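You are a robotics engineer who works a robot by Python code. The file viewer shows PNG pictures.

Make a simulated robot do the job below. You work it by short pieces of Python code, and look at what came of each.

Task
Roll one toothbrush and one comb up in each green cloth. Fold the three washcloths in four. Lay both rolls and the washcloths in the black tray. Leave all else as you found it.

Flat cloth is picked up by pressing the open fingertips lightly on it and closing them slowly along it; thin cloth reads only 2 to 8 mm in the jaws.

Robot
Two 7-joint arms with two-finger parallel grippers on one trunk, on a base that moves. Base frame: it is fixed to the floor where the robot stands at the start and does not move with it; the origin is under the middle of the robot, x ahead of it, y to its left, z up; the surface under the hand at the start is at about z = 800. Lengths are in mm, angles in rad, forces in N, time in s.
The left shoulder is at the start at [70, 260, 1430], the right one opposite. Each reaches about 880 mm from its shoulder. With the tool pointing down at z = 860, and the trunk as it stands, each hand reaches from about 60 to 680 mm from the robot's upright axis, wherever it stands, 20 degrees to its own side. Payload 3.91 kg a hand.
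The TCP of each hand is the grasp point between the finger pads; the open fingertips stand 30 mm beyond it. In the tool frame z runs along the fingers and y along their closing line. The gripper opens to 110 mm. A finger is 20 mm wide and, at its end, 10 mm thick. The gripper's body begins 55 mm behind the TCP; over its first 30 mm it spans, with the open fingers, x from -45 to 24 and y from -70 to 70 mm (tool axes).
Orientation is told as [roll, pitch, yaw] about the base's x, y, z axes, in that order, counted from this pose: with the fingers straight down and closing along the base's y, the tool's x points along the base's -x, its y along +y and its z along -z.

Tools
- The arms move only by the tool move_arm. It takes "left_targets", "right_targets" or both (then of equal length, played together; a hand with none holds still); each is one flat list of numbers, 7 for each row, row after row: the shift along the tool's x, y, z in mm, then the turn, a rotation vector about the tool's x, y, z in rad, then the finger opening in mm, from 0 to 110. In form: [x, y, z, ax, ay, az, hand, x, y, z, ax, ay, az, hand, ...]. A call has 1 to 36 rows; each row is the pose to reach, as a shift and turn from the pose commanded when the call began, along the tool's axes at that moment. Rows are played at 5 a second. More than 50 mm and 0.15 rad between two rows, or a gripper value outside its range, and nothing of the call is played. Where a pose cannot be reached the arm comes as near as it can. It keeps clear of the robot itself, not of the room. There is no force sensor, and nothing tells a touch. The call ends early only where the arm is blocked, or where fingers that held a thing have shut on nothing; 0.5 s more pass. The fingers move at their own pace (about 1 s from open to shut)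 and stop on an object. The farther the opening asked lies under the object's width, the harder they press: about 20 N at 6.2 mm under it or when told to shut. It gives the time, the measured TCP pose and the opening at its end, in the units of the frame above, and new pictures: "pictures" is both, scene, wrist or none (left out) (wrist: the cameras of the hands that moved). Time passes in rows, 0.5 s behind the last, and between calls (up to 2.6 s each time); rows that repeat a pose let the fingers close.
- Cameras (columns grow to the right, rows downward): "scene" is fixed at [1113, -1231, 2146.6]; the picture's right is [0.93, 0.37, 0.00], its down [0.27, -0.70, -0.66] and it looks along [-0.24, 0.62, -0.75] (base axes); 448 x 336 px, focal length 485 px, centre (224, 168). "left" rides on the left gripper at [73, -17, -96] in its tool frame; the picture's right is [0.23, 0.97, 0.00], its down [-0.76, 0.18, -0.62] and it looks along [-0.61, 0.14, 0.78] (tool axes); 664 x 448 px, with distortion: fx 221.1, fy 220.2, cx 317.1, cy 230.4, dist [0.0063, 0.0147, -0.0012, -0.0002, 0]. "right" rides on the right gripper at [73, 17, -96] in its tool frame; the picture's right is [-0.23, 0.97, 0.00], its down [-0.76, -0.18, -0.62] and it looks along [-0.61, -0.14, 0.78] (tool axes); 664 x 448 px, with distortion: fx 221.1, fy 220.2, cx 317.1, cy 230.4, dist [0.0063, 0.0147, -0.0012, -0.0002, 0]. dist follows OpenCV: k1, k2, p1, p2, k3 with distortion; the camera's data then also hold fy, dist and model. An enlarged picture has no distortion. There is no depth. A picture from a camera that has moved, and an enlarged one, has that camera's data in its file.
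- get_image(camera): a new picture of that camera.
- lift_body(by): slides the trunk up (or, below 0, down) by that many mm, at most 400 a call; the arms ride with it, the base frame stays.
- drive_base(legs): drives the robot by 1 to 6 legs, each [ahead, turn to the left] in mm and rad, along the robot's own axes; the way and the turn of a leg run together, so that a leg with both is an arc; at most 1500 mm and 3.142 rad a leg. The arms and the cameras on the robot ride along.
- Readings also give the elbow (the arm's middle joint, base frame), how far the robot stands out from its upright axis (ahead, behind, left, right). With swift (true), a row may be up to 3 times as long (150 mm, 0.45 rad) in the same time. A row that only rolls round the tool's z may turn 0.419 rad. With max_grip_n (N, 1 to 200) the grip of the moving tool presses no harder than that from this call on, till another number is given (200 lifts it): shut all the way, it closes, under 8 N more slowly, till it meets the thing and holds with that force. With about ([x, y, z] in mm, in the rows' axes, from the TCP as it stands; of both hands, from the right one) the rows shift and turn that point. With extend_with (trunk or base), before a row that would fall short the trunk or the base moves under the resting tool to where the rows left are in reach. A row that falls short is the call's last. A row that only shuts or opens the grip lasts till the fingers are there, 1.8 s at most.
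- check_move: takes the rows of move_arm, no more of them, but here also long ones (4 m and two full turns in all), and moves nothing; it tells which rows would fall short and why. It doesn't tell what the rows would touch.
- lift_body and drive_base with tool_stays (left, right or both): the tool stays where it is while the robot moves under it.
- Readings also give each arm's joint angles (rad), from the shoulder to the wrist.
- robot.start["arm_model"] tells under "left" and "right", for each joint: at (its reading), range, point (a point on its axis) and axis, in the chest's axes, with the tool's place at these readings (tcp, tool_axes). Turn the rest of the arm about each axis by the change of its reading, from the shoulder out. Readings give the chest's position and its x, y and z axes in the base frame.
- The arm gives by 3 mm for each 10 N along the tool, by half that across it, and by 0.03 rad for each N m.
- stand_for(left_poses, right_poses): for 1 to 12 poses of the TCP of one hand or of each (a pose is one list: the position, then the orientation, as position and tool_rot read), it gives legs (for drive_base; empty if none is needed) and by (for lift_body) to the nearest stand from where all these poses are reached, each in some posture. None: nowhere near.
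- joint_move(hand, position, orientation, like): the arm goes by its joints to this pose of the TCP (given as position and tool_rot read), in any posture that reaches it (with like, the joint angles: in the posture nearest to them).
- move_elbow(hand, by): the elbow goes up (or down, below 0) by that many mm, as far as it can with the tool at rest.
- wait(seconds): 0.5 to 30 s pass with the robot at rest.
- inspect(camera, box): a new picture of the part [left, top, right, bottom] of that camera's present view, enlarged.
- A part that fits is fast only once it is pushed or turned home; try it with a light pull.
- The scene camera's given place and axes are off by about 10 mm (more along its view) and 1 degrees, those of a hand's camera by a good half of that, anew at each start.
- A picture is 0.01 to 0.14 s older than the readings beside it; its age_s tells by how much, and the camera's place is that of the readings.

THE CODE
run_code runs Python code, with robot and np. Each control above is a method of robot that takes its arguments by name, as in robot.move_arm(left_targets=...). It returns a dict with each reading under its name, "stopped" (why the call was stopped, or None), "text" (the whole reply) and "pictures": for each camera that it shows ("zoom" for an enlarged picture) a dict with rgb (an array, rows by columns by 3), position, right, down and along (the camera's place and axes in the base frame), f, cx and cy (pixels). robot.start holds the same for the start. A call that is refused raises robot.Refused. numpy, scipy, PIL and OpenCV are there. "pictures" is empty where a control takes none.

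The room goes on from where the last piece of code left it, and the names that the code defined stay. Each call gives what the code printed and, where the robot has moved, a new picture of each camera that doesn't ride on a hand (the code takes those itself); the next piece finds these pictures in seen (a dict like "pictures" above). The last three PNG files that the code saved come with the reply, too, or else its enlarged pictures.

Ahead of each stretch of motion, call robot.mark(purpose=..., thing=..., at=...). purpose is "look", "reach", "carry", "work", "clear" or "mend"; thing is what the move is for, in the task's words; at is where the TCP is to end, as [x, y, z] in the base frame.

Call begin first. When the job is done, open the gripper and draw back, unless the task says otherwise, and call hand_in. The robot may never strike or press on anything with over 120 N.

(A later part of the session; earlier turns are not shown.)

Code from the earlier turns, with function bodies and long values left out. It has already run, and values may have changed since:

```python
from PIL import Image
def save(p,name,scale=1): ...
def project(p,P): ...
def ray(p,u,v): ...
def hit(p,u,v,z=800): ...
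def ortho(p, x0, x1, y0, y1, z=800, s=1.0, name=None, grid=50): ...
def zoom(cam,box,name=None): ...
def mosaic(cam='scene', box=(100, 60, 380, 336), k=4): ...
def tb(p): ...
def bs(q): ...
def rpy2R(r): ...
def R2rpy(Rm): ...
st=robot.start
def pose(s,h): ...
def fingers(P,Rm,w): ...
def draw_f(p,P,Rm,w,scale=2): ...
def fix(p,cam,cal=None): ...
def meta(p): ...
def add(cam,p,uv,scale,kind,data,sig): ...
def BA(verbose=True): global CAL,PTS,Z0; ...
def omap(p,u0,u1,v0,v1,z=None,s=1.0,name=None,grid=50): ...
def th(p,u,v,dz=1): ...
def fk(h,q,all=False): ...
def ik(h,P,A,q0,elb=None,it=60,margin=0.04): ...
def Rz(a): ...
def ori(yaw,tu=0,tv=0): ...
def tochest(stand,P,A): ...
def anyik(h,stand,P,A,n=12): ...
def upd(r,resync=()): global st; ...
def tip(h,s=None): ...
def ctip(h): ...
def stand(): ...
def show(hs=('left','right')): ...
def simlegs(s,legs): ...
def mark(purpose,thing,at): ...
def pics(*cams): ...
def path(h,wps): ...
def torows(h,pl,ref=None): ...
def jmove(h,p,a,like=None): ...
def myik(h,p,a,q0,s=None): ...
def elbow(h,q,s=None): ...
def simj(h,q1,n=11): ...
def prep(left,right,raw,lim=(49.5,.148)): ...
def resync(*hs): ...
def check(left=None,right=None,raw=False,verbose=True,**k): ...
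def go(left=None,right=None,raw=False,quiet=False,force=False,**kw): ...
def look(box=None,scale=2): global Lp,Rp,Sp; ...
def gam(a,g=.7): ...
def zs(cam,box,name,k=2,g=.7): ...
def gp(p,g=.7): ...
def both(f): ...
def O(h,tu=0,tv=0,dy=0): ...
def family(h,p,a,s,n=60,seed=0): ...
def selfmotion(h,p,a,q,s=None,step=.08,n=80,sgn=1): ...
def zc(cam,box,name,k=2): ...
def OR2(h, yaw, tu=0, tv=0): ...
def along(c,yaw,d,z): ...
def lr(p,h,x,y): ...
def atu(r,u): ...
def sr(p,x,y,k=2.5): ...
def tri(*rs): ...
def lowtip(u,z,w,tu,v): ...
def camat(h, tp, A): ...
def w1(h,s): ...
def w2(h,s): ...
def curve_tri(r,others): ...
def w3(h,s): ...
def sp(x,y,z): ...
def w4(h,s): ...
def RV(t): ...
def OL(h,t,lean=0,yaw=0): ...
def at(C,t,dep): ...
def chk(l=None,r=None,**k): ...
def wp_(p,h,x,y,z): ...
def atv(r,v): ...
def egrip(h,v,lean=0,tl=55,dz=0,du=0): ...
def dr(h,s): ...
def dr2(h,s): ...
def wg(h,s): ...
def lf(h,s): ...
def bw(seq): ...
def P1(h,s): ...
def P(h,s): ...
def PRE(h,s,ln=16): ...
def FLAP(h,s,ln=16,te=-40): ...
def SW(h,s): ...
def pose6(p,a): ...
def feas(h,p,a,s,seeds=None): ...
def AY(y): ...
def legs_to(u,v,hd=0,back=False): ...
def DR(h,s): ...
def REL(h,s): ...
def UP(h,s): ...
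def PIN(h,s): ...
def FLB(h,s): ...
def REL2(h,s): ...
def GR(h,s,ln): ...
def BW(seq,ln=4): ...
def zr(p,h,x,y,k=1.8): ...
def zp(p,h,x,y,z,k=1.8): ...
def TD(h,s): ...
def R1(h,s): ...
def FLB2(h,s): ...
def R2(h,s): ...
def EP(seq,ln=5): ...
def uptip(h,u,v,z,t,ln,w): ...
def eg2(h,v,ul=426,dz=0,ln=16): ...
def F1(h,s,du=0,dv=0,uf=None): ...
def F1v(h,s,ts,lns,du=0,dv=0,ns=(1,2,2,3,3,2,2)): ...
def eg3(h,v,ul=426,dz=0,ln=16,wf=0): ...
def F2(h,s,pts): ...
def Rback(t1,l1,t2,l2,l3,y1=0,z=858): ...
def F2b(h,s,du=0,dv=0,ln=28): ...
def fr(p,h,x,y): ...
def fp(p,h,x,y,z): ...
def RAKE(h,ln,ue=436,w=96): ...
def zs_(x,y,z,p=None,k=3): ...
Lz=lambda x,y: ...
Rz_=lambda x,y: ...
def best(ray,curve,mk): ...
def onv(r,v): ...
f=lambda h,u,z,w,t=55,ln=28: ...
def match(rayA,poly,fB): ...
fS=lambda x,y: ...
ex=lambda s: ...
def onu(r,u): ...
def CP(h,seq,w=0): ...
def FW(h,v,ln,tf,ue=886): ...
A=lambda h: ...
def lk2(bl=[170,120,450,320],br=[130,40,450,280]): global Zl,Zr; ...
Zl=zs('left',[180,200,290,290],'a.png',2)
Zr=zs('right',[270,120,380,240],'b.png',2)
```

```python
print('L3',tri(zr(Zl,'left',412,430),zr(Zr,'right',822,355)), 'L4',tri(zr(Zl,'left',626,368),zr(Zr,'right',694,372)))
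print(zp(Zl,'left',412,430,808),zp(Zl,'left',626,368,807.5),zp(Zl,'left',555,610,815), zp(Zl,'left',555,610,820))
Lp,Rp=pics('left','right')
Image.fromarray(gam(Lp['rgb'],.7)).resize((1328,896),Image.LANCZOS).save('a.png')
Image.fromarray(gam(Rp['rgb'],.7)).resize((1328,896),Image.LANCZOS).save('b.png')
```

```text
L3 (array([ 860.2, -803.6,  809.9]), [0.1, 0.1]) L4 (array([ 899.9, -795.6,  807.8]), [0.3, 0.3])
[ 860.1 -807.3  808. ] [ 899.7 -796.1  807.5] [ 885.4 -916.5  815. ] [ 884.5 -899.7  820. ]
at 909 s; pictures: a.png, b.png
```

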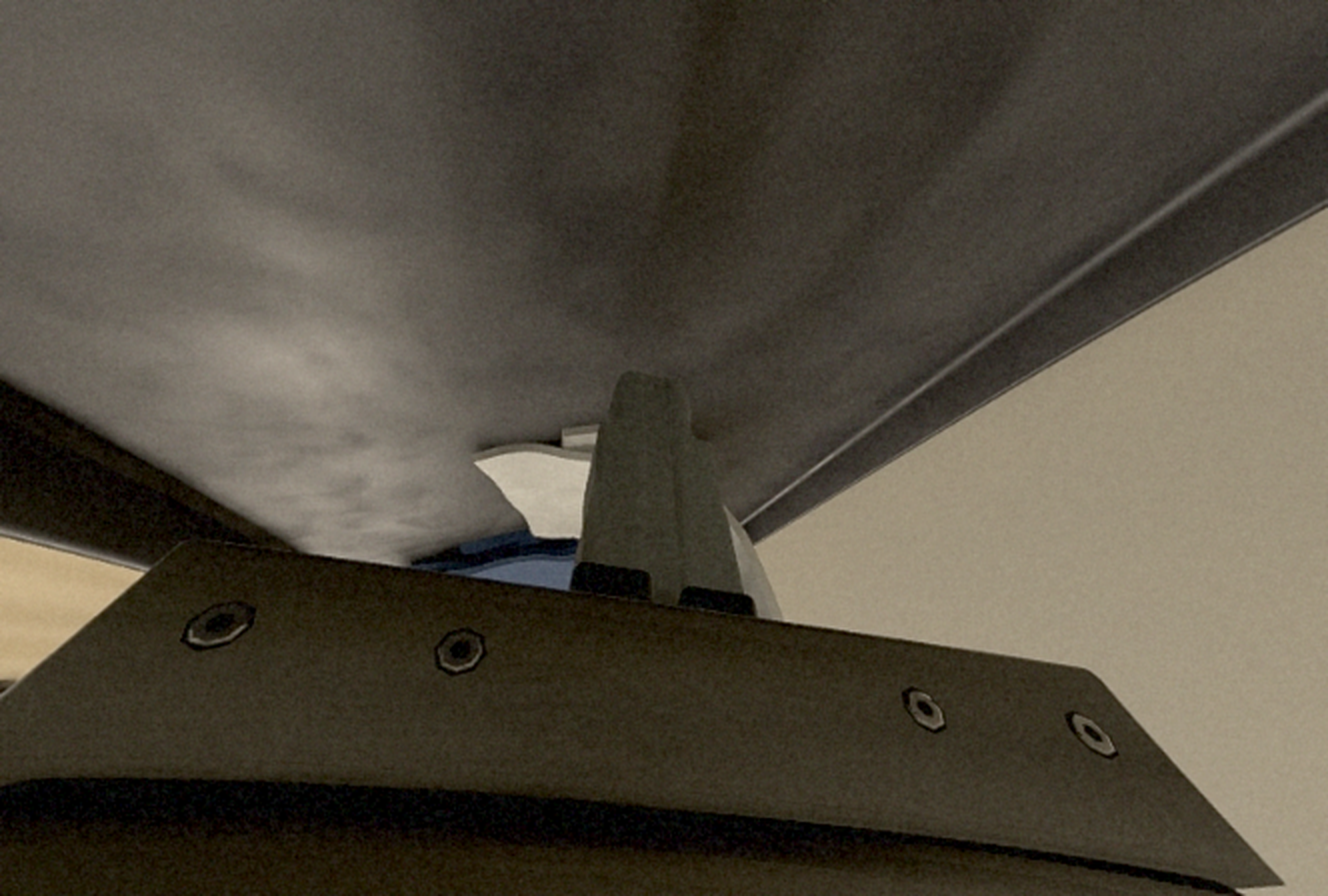

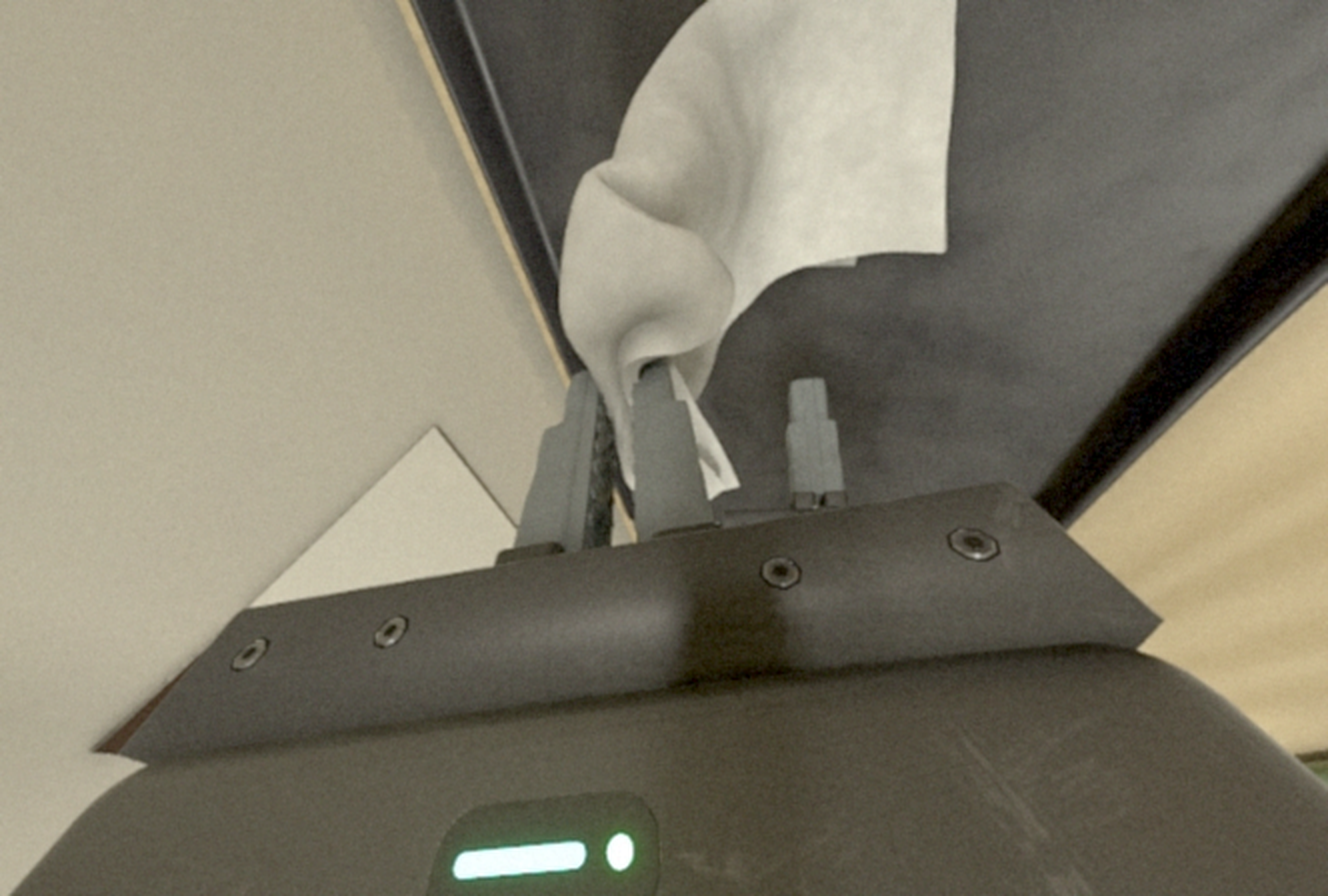

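```python
mark('mend','white washcloth',(915,-845,1030))
go([((905,-730,850),OL('left',32,24),90,4)],[((925,-845,1003),OL('right',30,10),0,4)])
lk2([200,120,480,320],[200,0,600,280])
Sp=zs('scene',[215,270,315,336],'c.png',2.5)
```

```text
left tip [ 905.8 -730.1  849.7] err [ 0.8 -0.1 -0.3] rot err [-0.   0.1  0.1] w 89.7 q [ 1.54  0.32 -2.15  1.05 -0.35  0.12  0.83] elb [ 576. -510. 1187.]
right tip [ 924.5 -845.2 1002.2] err [-0.5 -0.2 -0.8] rot err [-0.2 -0.  -0.1] w 8.6 q [ 1.74 -0.26 -2.17  0.52 -0.86  0.33  0.98] elb [  562. -1004.  1260.]
t 910.8 stand [ 136.3 -860.4   -0.6 1215.9]
wall s 5.7
at 911 s; pictures: scene, a.png, b.png, c.png
```

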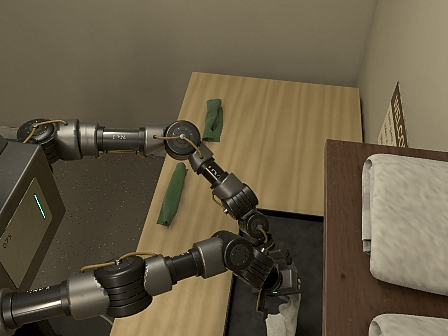

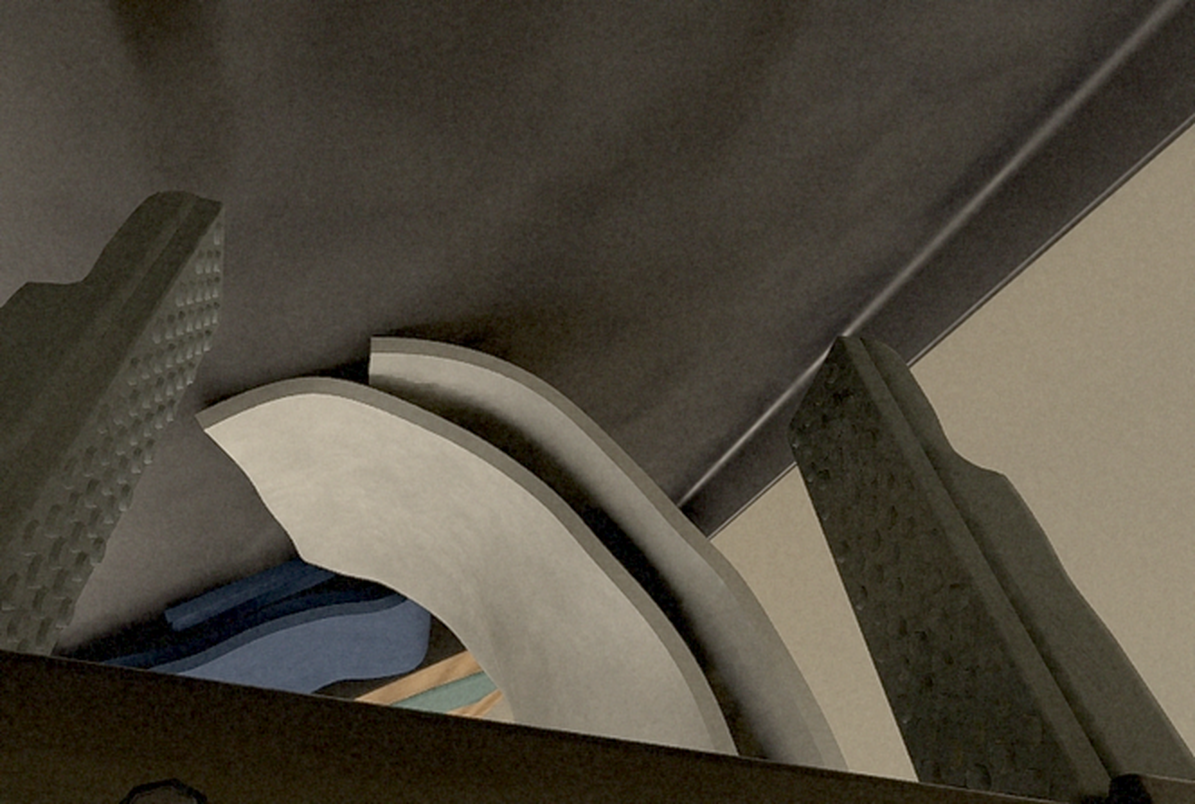

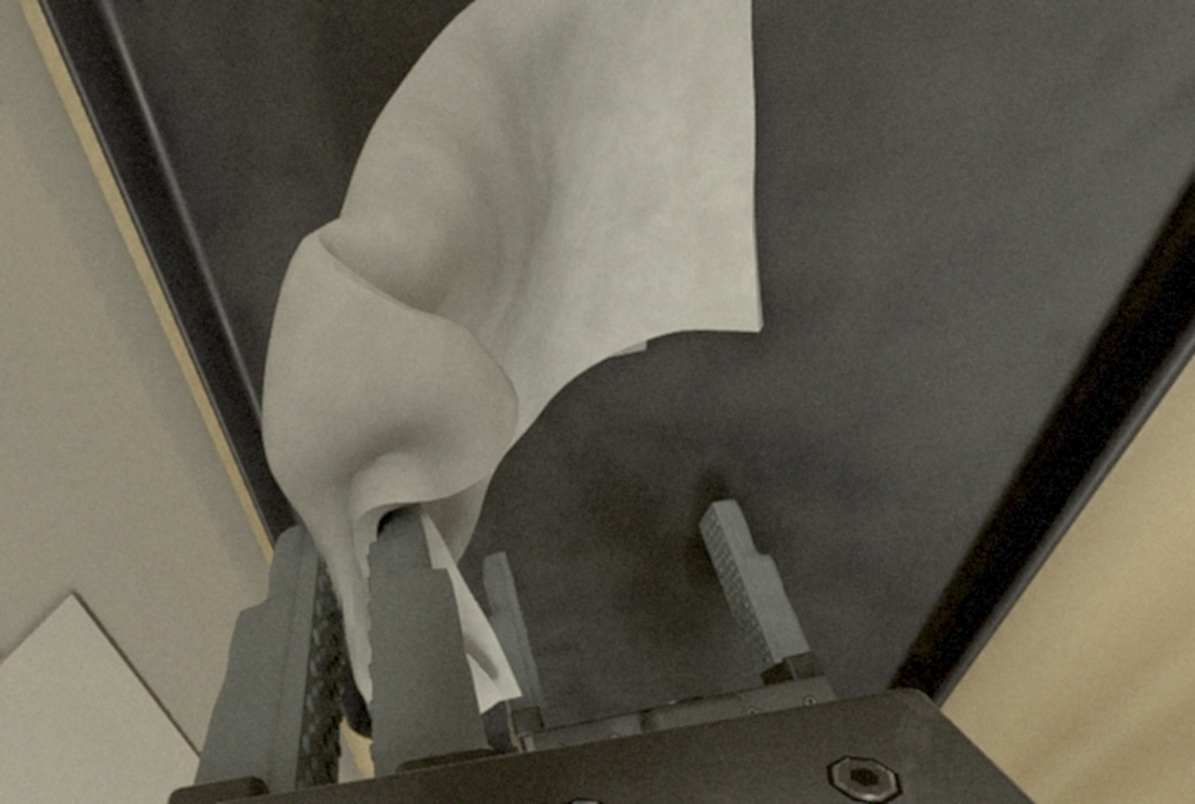

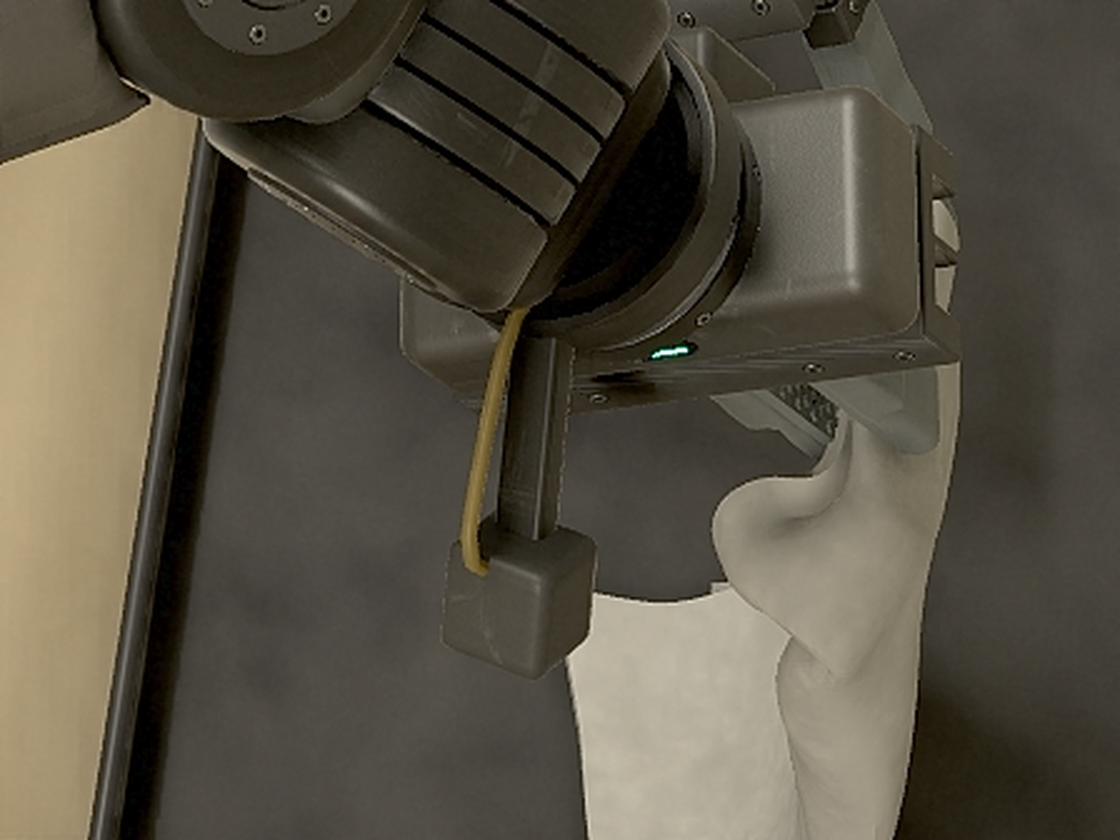

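```python
print('L3',tri(zr(Zl,'left',205,428),zr(Zr,'right',762,330)), 'L4',tri(zr(Zl,'left',371,352),zr(Zr,'right',647,349)))
L3e=[(205,428),(260,402),(320,392),(400,410),(480,455),(560,520),(630,600),(690,680),(720,750)]
L4e=[(371,345),(440,350),(520,378),(600,440),(680,520),(750,605),(810,700),(835,760)]
# match L3 edge with right-camera silhouette
Re=[(762,330),(700,330),(650,338),(600,362),(560,390),(530,425),(505,462),(488,495),(475,535),(462,562)]
from scipy.interpolate import interp1d
def dens(P,n=200):
    P=np.array(P,float); t=np.r_[0,np.cumsum(np.linalg.norm(np.diff(P,axis=0),axis=1))]; return interp1d(t,P,axis=0)(np.linspace(0,t[-1],n))
RD=dens(Re)
for x,y in L3e:
    r1=zr(Zl,'left',x,y); best=min((tri(r1,zr(Zr,'right',a,b)) for a,b in RD),key=lambda t:t[1][0]); print('L3',best,onv(r1,-802))
for x,y in L4e: print('L4',onv(zr(Zl,'left',x,y),-797),onv(zr(Zl,'left',x,y),-810))
print(zp(Zl,'left',302,560,815),zp(Zl,'left',302,560,820))
```

```text
L3 (array([ 861.3, -804.1,  809.9]), [0.6, 0.6]) L4 (array([ 901.3, -796.2,  807.5]), [0.2, 0.2])
L3 (array([ 861.9, -804.1,  809.9]), [0.0, 0.0]) [ 861.7 -802.   811. ]
L3 (array([ 875. , -803.5,  807.9]), [0.0, 0.0]) [ 874.8 -802.   808.7]
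L3 (array([ 888.6, -803.5,  809.8]), [0.1, 0.1]) [ 888.2 -802.   810.6]
L3 (array([ 904. , -803.7,  820.2]), [0.2, 0.2]) [ 903.7 -802.   821.1]
L3 (array([ 916.9, -802.8,  837.9]), [0.1, 0.1]) [ 916.5 -802.   838.2]
L3 (array([ 926.3, -800.8,  859.8]), [0.0, 0.0]) [ 926.9 -802.   859.4]
L3 (array([ 931. , -797.7,  882.7]), [0.1, 0.1]) [ 933.1 -802.   882.2]
L3 (array([ 933.1, -794.2,  903. ]), [0.0, 0.0]) [ 936.8 -802.   902.9]
L3 (array([ 931.6, -794.2,  917.5]), [0.1, 0.1]) [ 935.3 -802.   917.9]
L4 [ 902.5 -797.   805.3] [ 906.4 -810.   797.9]
L4 [ 917.3 -797.   811.7] [ 922.3 -810.   804.7]
L4 [ 932.3 -797.   825. ] [ 938.5 -810.   819. ]
L4 [ 943.1 -797.   846.4] [ 950. -810.  842.]
L4 [ 951.2 -797.   871. ] [ 958.7 -810.   868.4]
L4 [ 956.  -797.   894.5] [ 963.9 -810.   893.6]
L4 [ 957.2 -797.   917.4] [ 965.1 -810.   918.2]
L4 [ 955.2 -797.   929.8] [ 963.  -810.   931.6]
[ 882.3 -900.8  815. ] [ 880.5 -885.4  820. ]
at 911 s; pictures: none, as the robot has not moved
```

```python
for t0,t1,uf in ((15,30,958),(20,35,958),(25,40,958),(25,40,950)):
    L=[((935,-765,885),OL('left',t0+3,34),64,3),((942,-808,885),OL('left',t0,34),60,3),((934,-808,885),OL('left',t0,34),8,4),((uf,-808,842),OL('left',t1,34),8,4),((uf,-808,842),OL('left',t1,34),40,2),((uf-20,-750,865),OL('left',t1,28),50,3)]
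    R=[((925,-845,1003),OL('right',30,10),0,3),((925,-845,1003),OL('right',30,10),0,3),((925,-845,1003),OL('right',30,10),0,4),((uf-8,-845,958),OL('right',32,10),0,4),((uf-8,-845,958),OL('right',32,10),0,2),((uf-8,-845,958),OL('right',32,10),0,3)]
    print(t0,t1,uf,chk(L,R))
R=[((950,-845,958),OL('right',34,10),0,3),((975,-845,915),OL('right',42,10),0,3),((945,-845,880),OL('right',36,10),0,3),((922,-845,826),OL('right',28,10),0,4)]
print(chk(None,R))
```

```text
15 30 958 (False, '19 rows: left hand would fall short: row 4, 5, 6, 7, 8, 9, 10, 11, 12, 13, 14, 15, 16 (row 4: the arm is stretched; short by 12.0 mm and 0.017 rad; another posture of the arm reaches the last pose; with extend_with the robot looks for a place from which the rows are in reach)')
20 35 958 (False, '19 rows: left hand would fall short: row 6, 7 (row 6: the arm is stretched; short by 9.0 mm and 0.0 rad; another posture of the arm reaches the last pose; with extend_with the robot looks for a place from which the rows are in reach)')
25 40 958 (True, '19 rows: every row is in reach')
25 40 950 (True, '19 rows: every row is in reach')
(False, '13 rows: right hand would fall short: row 12, 13 (row 12: joint 3 at its end (1 is at the shoulder); short by 7.0 mm and 0.017 rad; another posture of the arm reaches the last pose; with extend_with the robot looks for a place from which the rows are in reach)')
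at 911 s; pictures: scene
```

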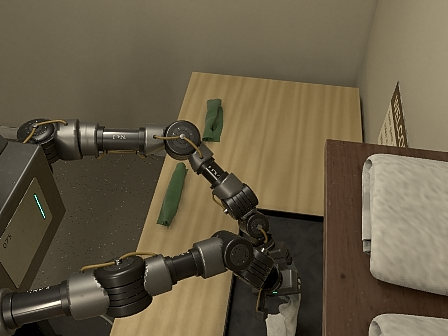

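```python
print([l for l in st['text'].split('\n') if 'stand' in l or 'robot' in l])
mark('mend','white washcloth',(925,-845,1003))
r=robot.drive_base(legs=[[80,0]],tool_stays='both'); upd(r); print(r['text'][:200]); show()
for t0,t1,uf in ((8,20,965),(12,25,965),(15,30,965)):
    L=[((935,-765,885),OL('left',t0+3,34),64,3),((942,-808,885),OL('left',t0,34),60,3),((934,-808,885),OL('left',t0,34),8,4),((uf,-808,842),OL('left',t1,34),8,4),((uf,-808,842),OL('left',t1,34),40,2),((uf-20,-750,865),OL('left',t1,28),50,3)]
    R=[((925,-845,1003),OL('right',30,10),0,3),((925,-845,1003),OL('right',30,10),0,3),((925,-845,1003),OL('right',30,10),0,4),((uf-8,-845,958),OL('right',32,10),0,4),((uf-8,-845,958),OL('right',32,10),0,2),((uf-8,-845,958),OL('right',32,10),0,3)]
    print(t0,t1,uf,chk(L,R))
R=[((950,-845,958),OL('right',34,10),0,3),((975,-845,915),OL('right',42,10),0,3),((945,-845,880),OL('right',36,10),0,3),((922,-845,826),OL('right',20,10),0,4)]
print(chk(None,R))
lk2([200,120,480,320],[200,0,600,280])
```

```text
['robot x, y, heading: [320.9, -809.4, 0.212]', 'stands out: [820.0, 280.0, 440.0, 330.0]']
time: 913.6
left_position: [1025.2, -505.9, 873.7]
left_tool_rot: [0.599, -0.353, -1.581]
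left_gripper_width: 89.7
left_joint angles: [1.578, 0.485, -2.124, 1.485, -0.372, -0.161, 0.864]
left_elbow: [
left tip [ 903.4 -731.1  850.5] err [-1.6 -1.1  0.5] rot err [-0.   0.1 -0. ] w 89.7 q [ 1.58  0.48 -2.12  1.48 -0.37 -0.16  0.86] elb [ 636. -453. 1202.]
right tip [ 922.4 -846.2 1003. ] err [-2.6 -1.2  0. ] rot err [-0.2 -0.1 -0.2] w 8.6 q [ 1.85 -0.04 -2.    1.19 -0.93 -0.02  1.24] elb [  647. -1085.  1308.]
t 913.6 stand [ 213.9 -861.3   -0.6 1215.8]
8 20 965 (True, '20 rows: every row is in reach')
12 25 965 (True, '20 rows: every row is in reach')
15 30 965 (True, '19 rows: every row is in reach')
(True, '13 rows: every row is in reach')
at 914 s; pictures: scene, a.png, b.png
```

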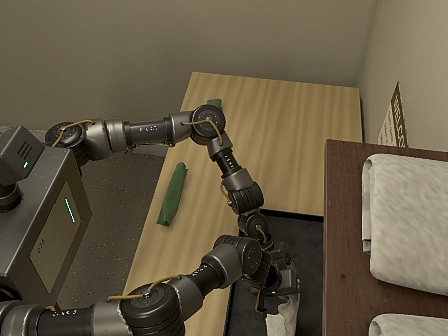

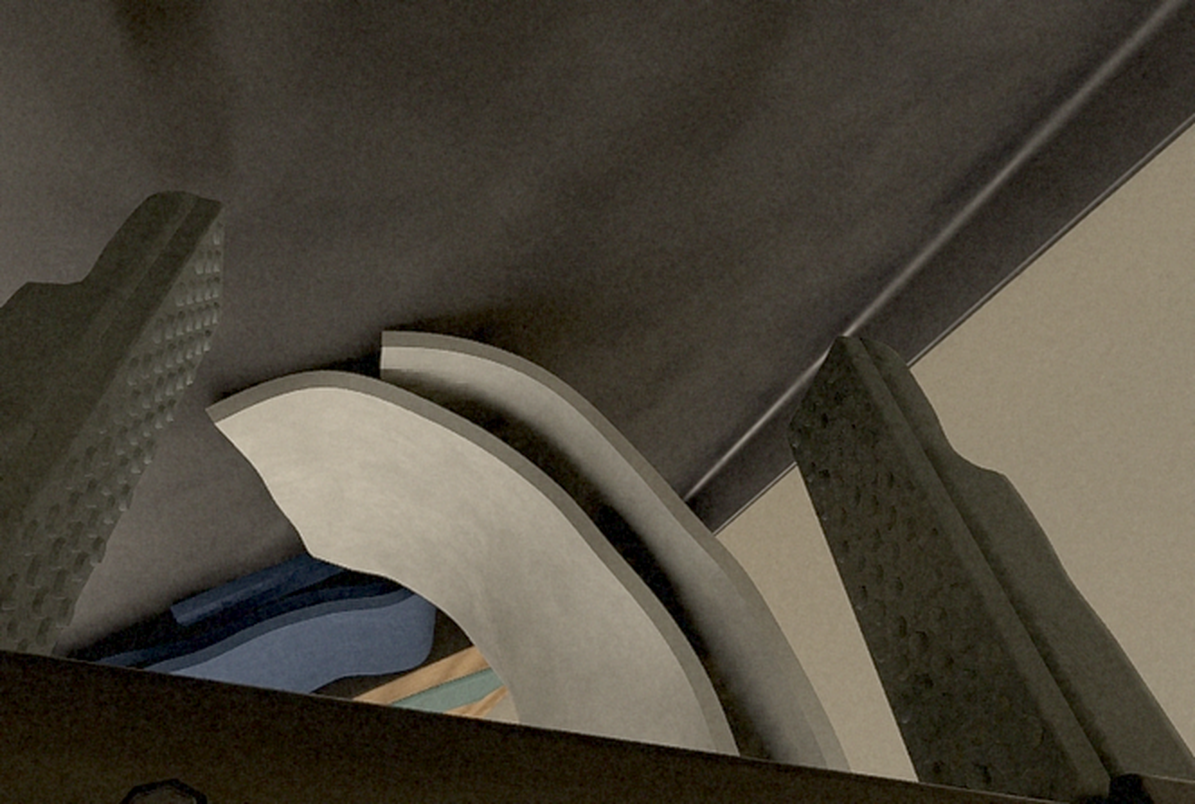

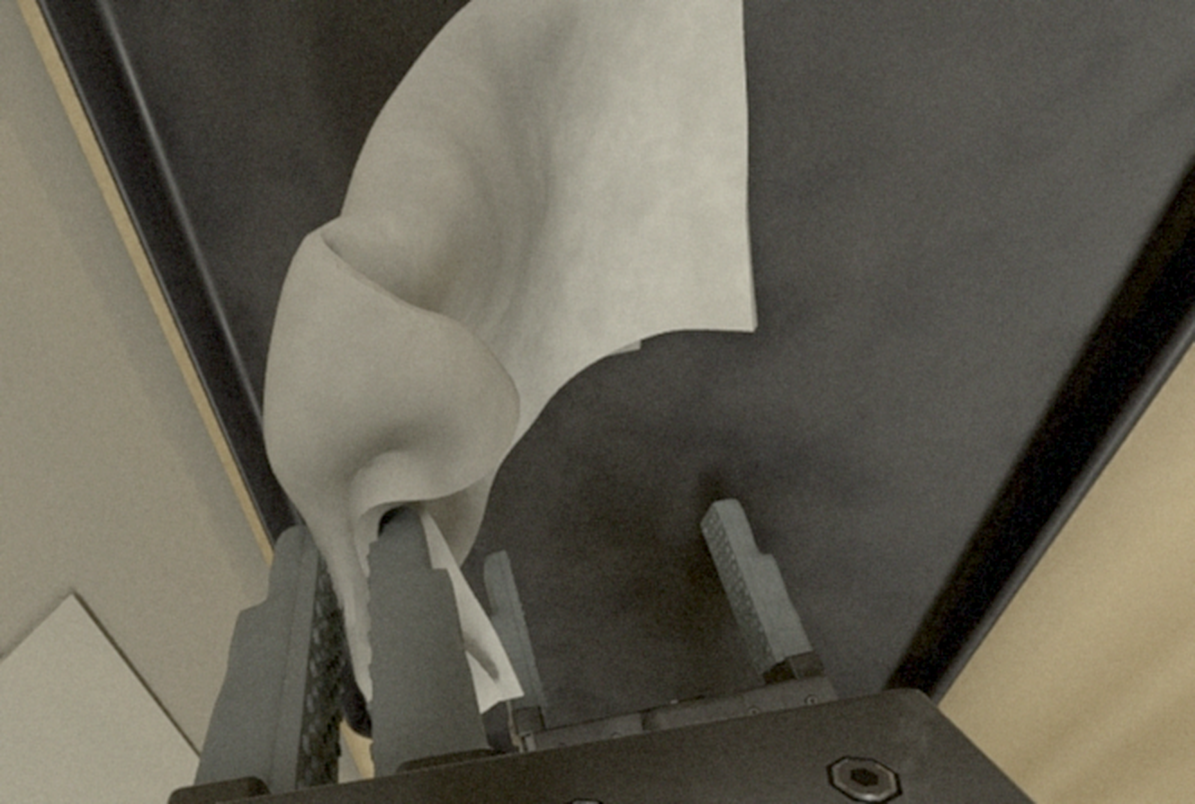

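```python
mark('mend','white washcloth',(930,-792,900))
L=[((935,-762,875),OL('left',10,34),70,3),((942,-810,875),OL('left',3,34),62,3),((933,-810,875),OL('left',0,34),26,3),((927,-810,873),OL('left',0,34),8,4)]
go(L,None,max_grip_n=6)
lk2([130,60,450,280],[200,0,600,280])
```

```text
left tip [ 925.  -811.   872.5] err [-2.  -1.  -0.5] rot err [ 0.   0.2 -0. ] w 42.9 q [ 1.52  0.06 -2.16  0.58 -0.63  0.87  1.  ] elb [ 665. -611. 1181.]
t 917.2 stand [ 214.1 -861.3   -0.6 1215.8]
wall s 13.2
at 920 s; pictures: scene, a.png, b.png
```

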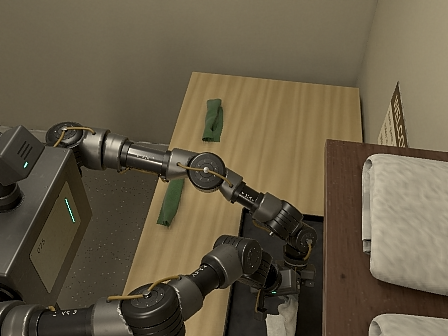

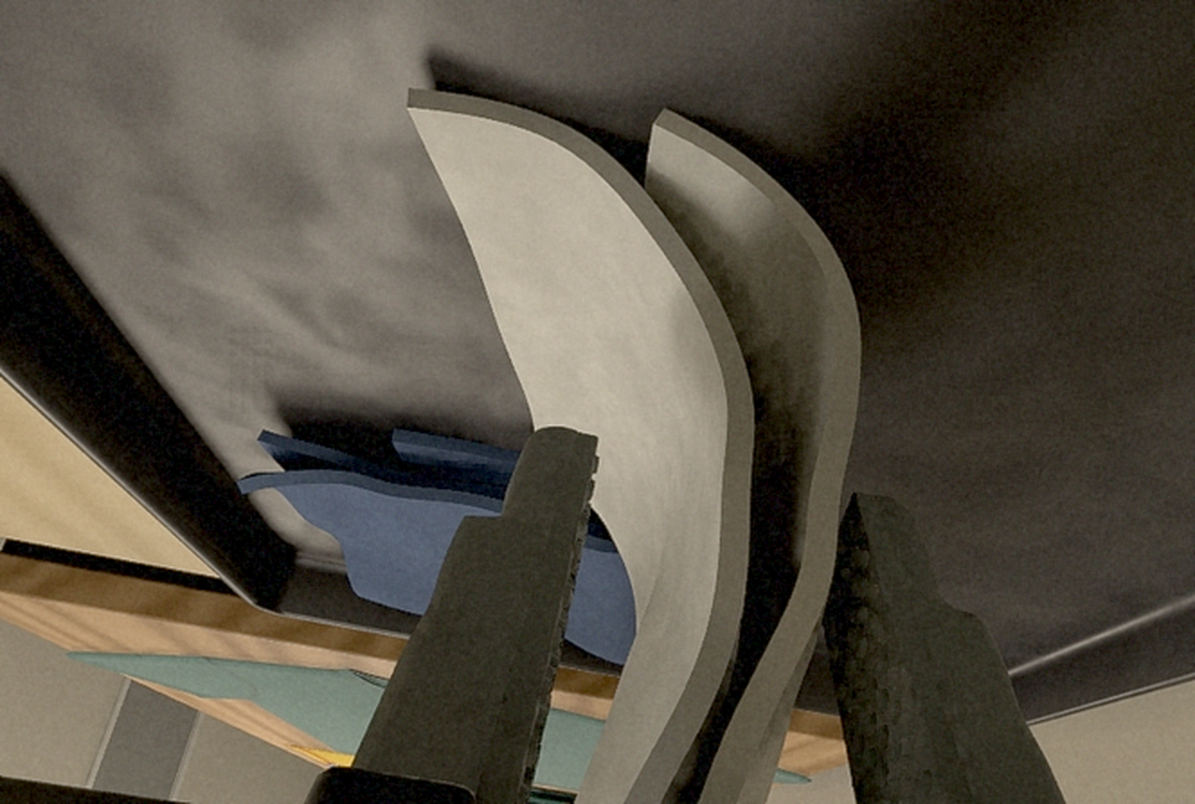

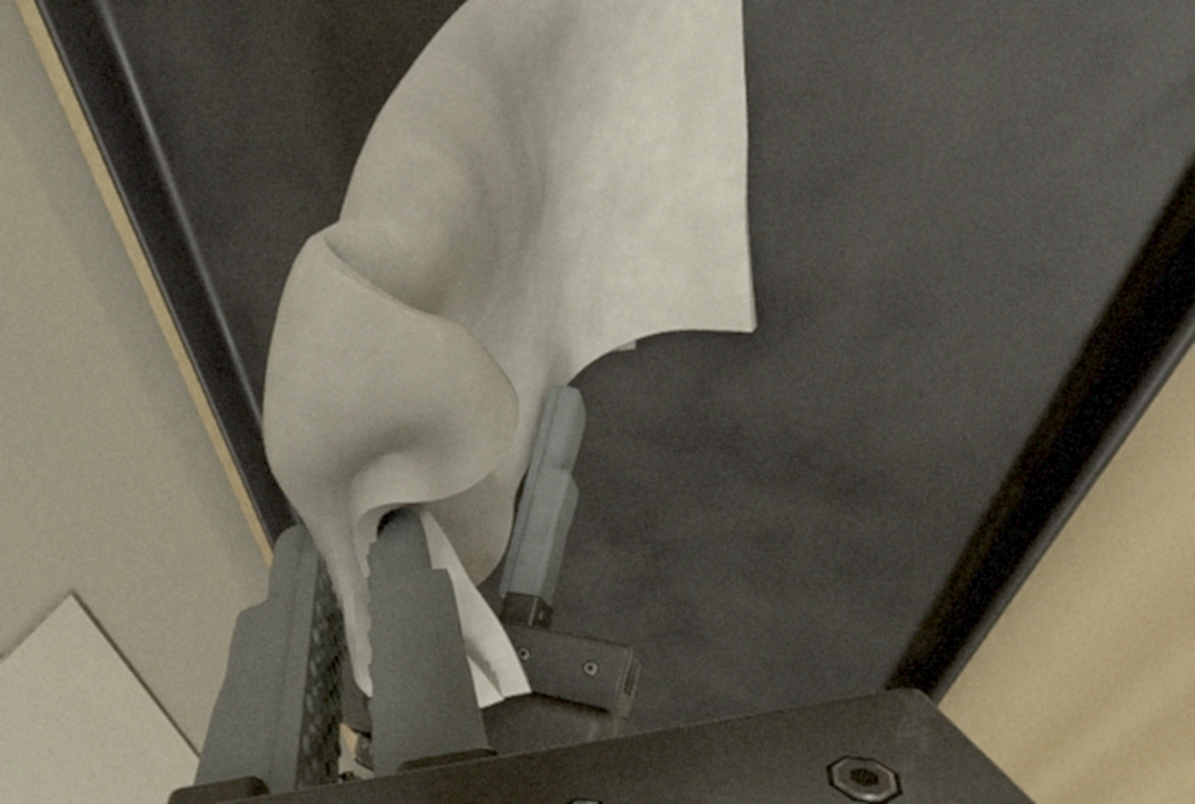

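```python
go([((927,-810,872),OL('left',0,34),6,4)],None,max_grip_n=8)
lk2([130,60,450,280],[200,0,600,280])
```

```text
left tip [ 925.  -811.   871.8] err [-2.  -1.  -0.2] rot err [-0.1  0.1 -0.2] w 6.0 q [ 1.52  0.05 -2.15  0.58 -0.63  0.87  0.99] elb [ 665. -611. 1180.]
t 921.4 stand [ 214.1 -861.6   -0.6 1215.8]
wall s 7.0
at 922 s; pictures: scene, a.png, b.png
```

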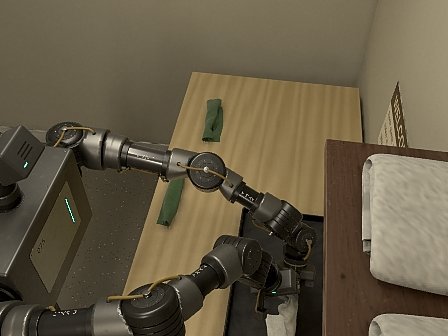

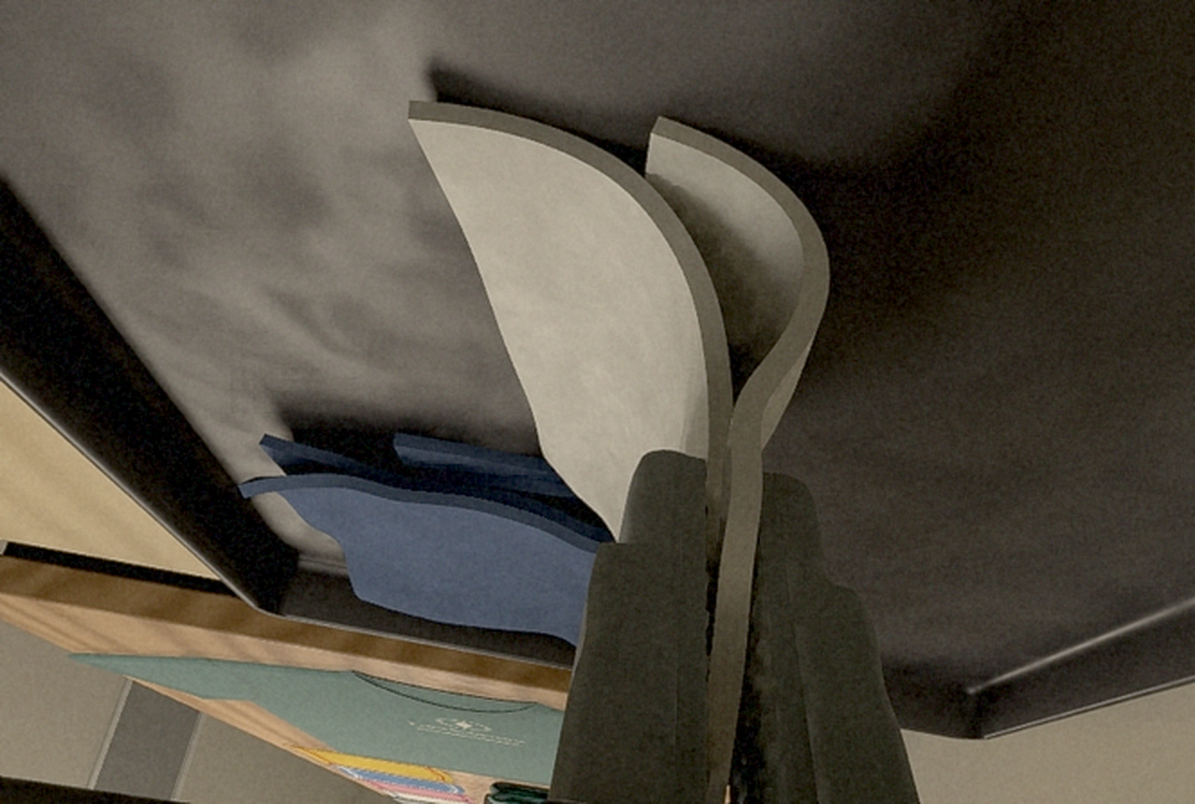

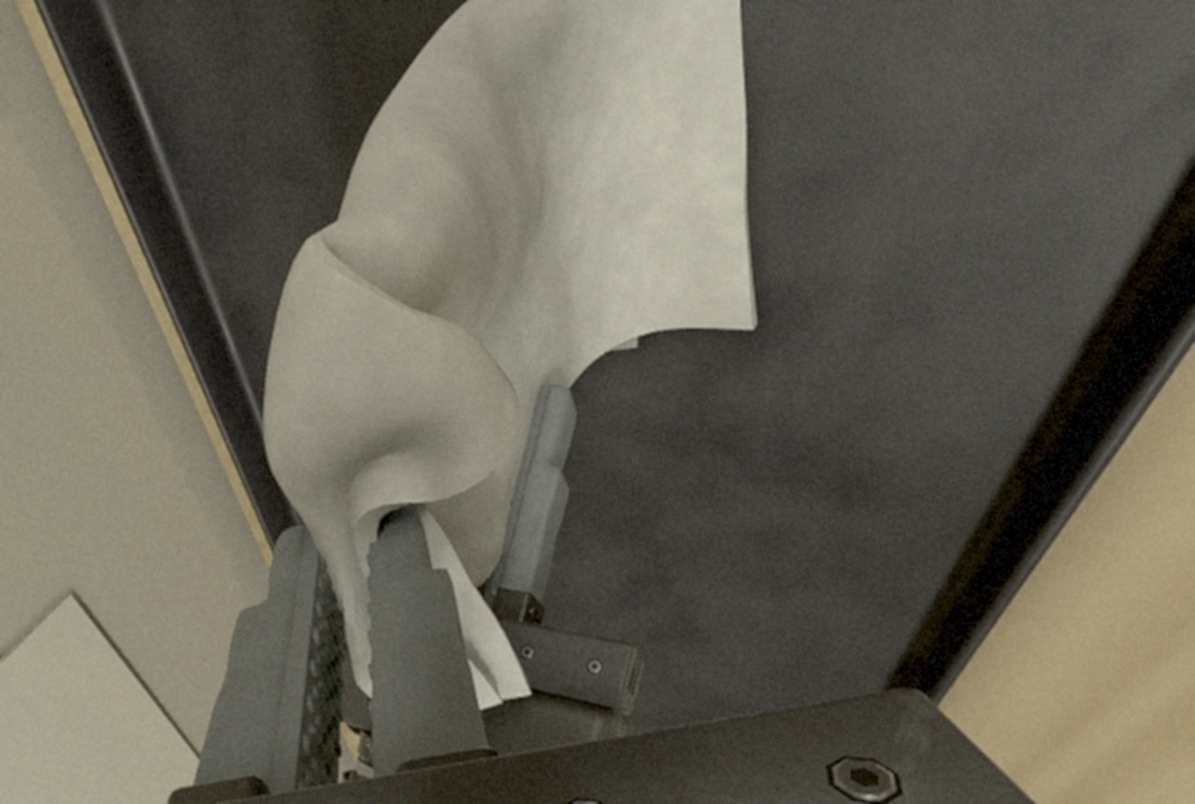

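```python
mark('mend','white washcloth',(962,-792,900))
for t in (0,4,8,12):
    L=[((962,-810,873),OL('left',t,34),6,5)]; R=[((960,-845,1003),OL('right',30,10),0,5)]
    ok=chk(L,R); print(t,ok)
    if ok[0]: break
go(L,R)
lk2([130,60,450,280],[200,0,600,280])
```

```text
0 (False, '5 rows: left hand would fall short: row 5 (row 5: joint 3 at its end (1 is at the shoulder); short by 8.0 mm and 0.0 rad; the last pose is in reach with the trunk moved by -50.0 mm; with extend_with the robot looks for a place from which the rows are in reach)')
4 (True, '5 rows: every row is in reach')
left tip [ 959.8 -811.2  872.7] err [-2.2 -1.2 -0.3] rot err [0.1 0.2 0.1] w 7.8 q [ 1.44 -0.07 -2.37  0.24 -0.38  1.09  1.15] elb [ 656. -654. 1145.]
right tip [ 957.6 -846.8 1002.5] err [-2.4 -1.8 -0.5] rot err [-0.2 -0.1 -0.1] w 8.6 q [ 1.82 -0.1  -2.03  0.97 -0.91  0.08  1.13] elb [  647. -1062.  1294.]
t 923.1 stand [ 214.2 -861.5   -0.6 1215.8]
wall s 6.9
at 923 s; pictures: scene, a.png, b.png
```

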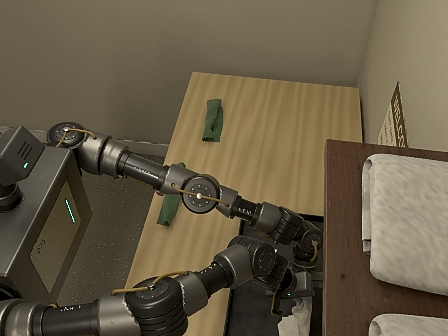

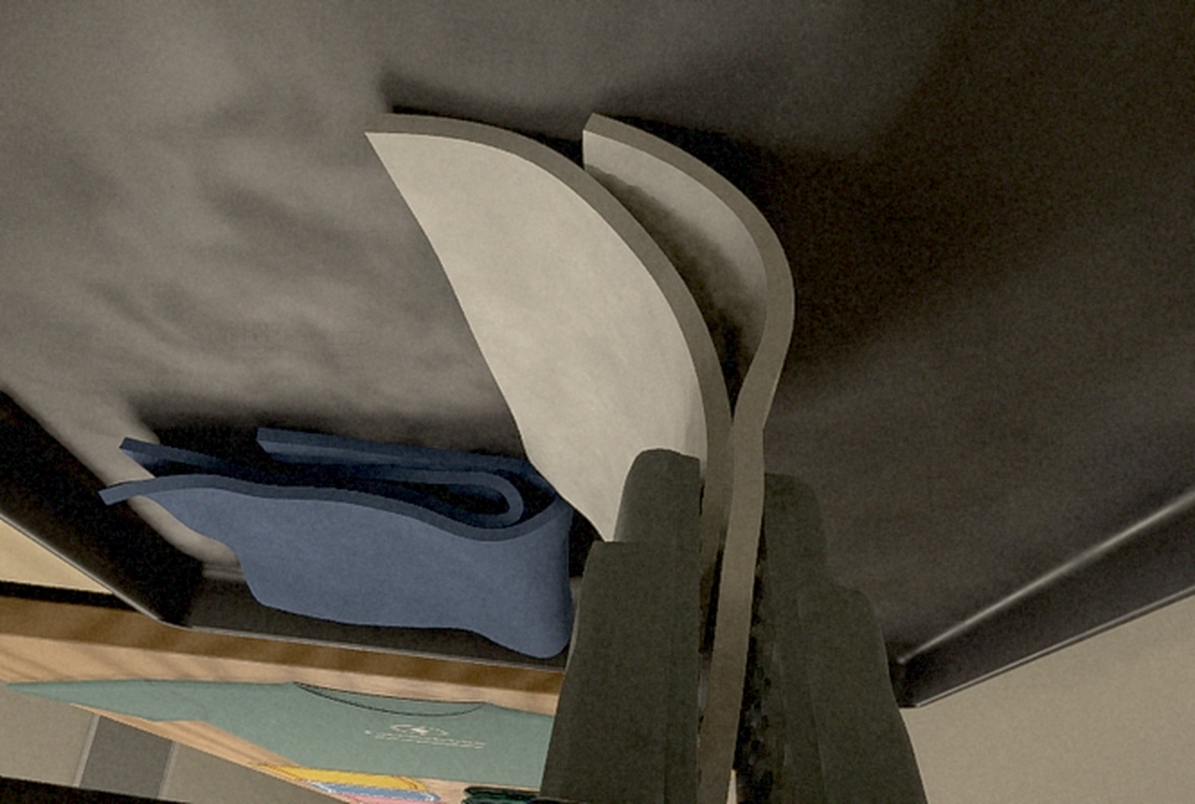

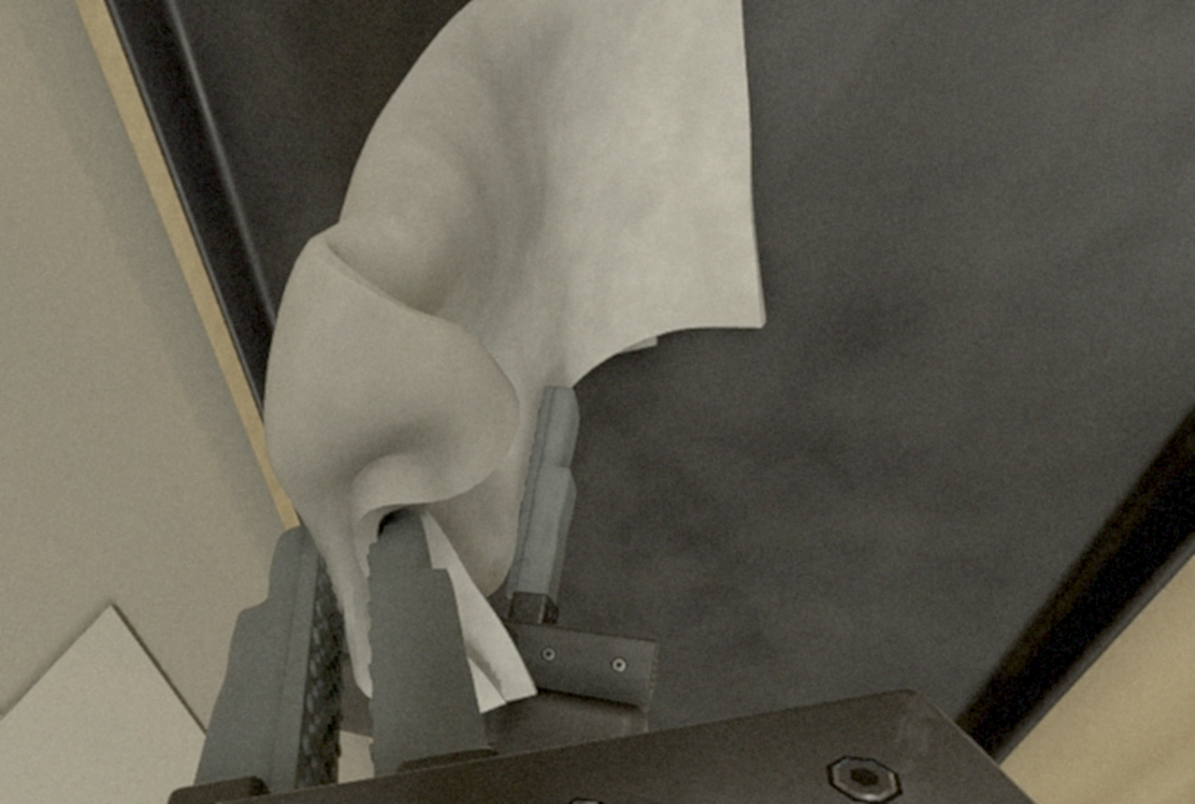

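```python
mark('mend','white washcloth',(965,-792,862))
for t in (8,11,14,18):
    L=[((968,-810,838),OL('left',t,30),6,6)]; R=[((966,-845,968),OL('right',30,10),0,6)]
    ok=chk(L,R); print(t,ok)
    if ok[0]: break
go(L,R)
lk2([130,60,450,280],[200,0,600,280])
```

```text
8 (True, '6 rows: every row is in reach')
left tip [ 966.4 -810.9  838.3] err [-1.6 -0.9  0.3] rot err [-0.3  0.2  0.1] w 7.8 q [ 1.4  -0.08 -2.44  0.27 -0.29  0.97  1.2 ] elb [ 653. -657. 1130.]
right tip [ 963.6 -846.5  967.9] err [-2.4 -1.5 -0.1] rot err [-0.2 -0.1 -0.3] w 8.6 q [ 1.75 -0.11 -2.05  0.92 -0.86  0.06  1.1 ] elb [  651. -1057.  1269.]
t 925.0 stand [ 214.1 -861.2   -0.6 1215.9]
wall s 7.0
at 925 s; pictures: scene, a.png, b.png
```

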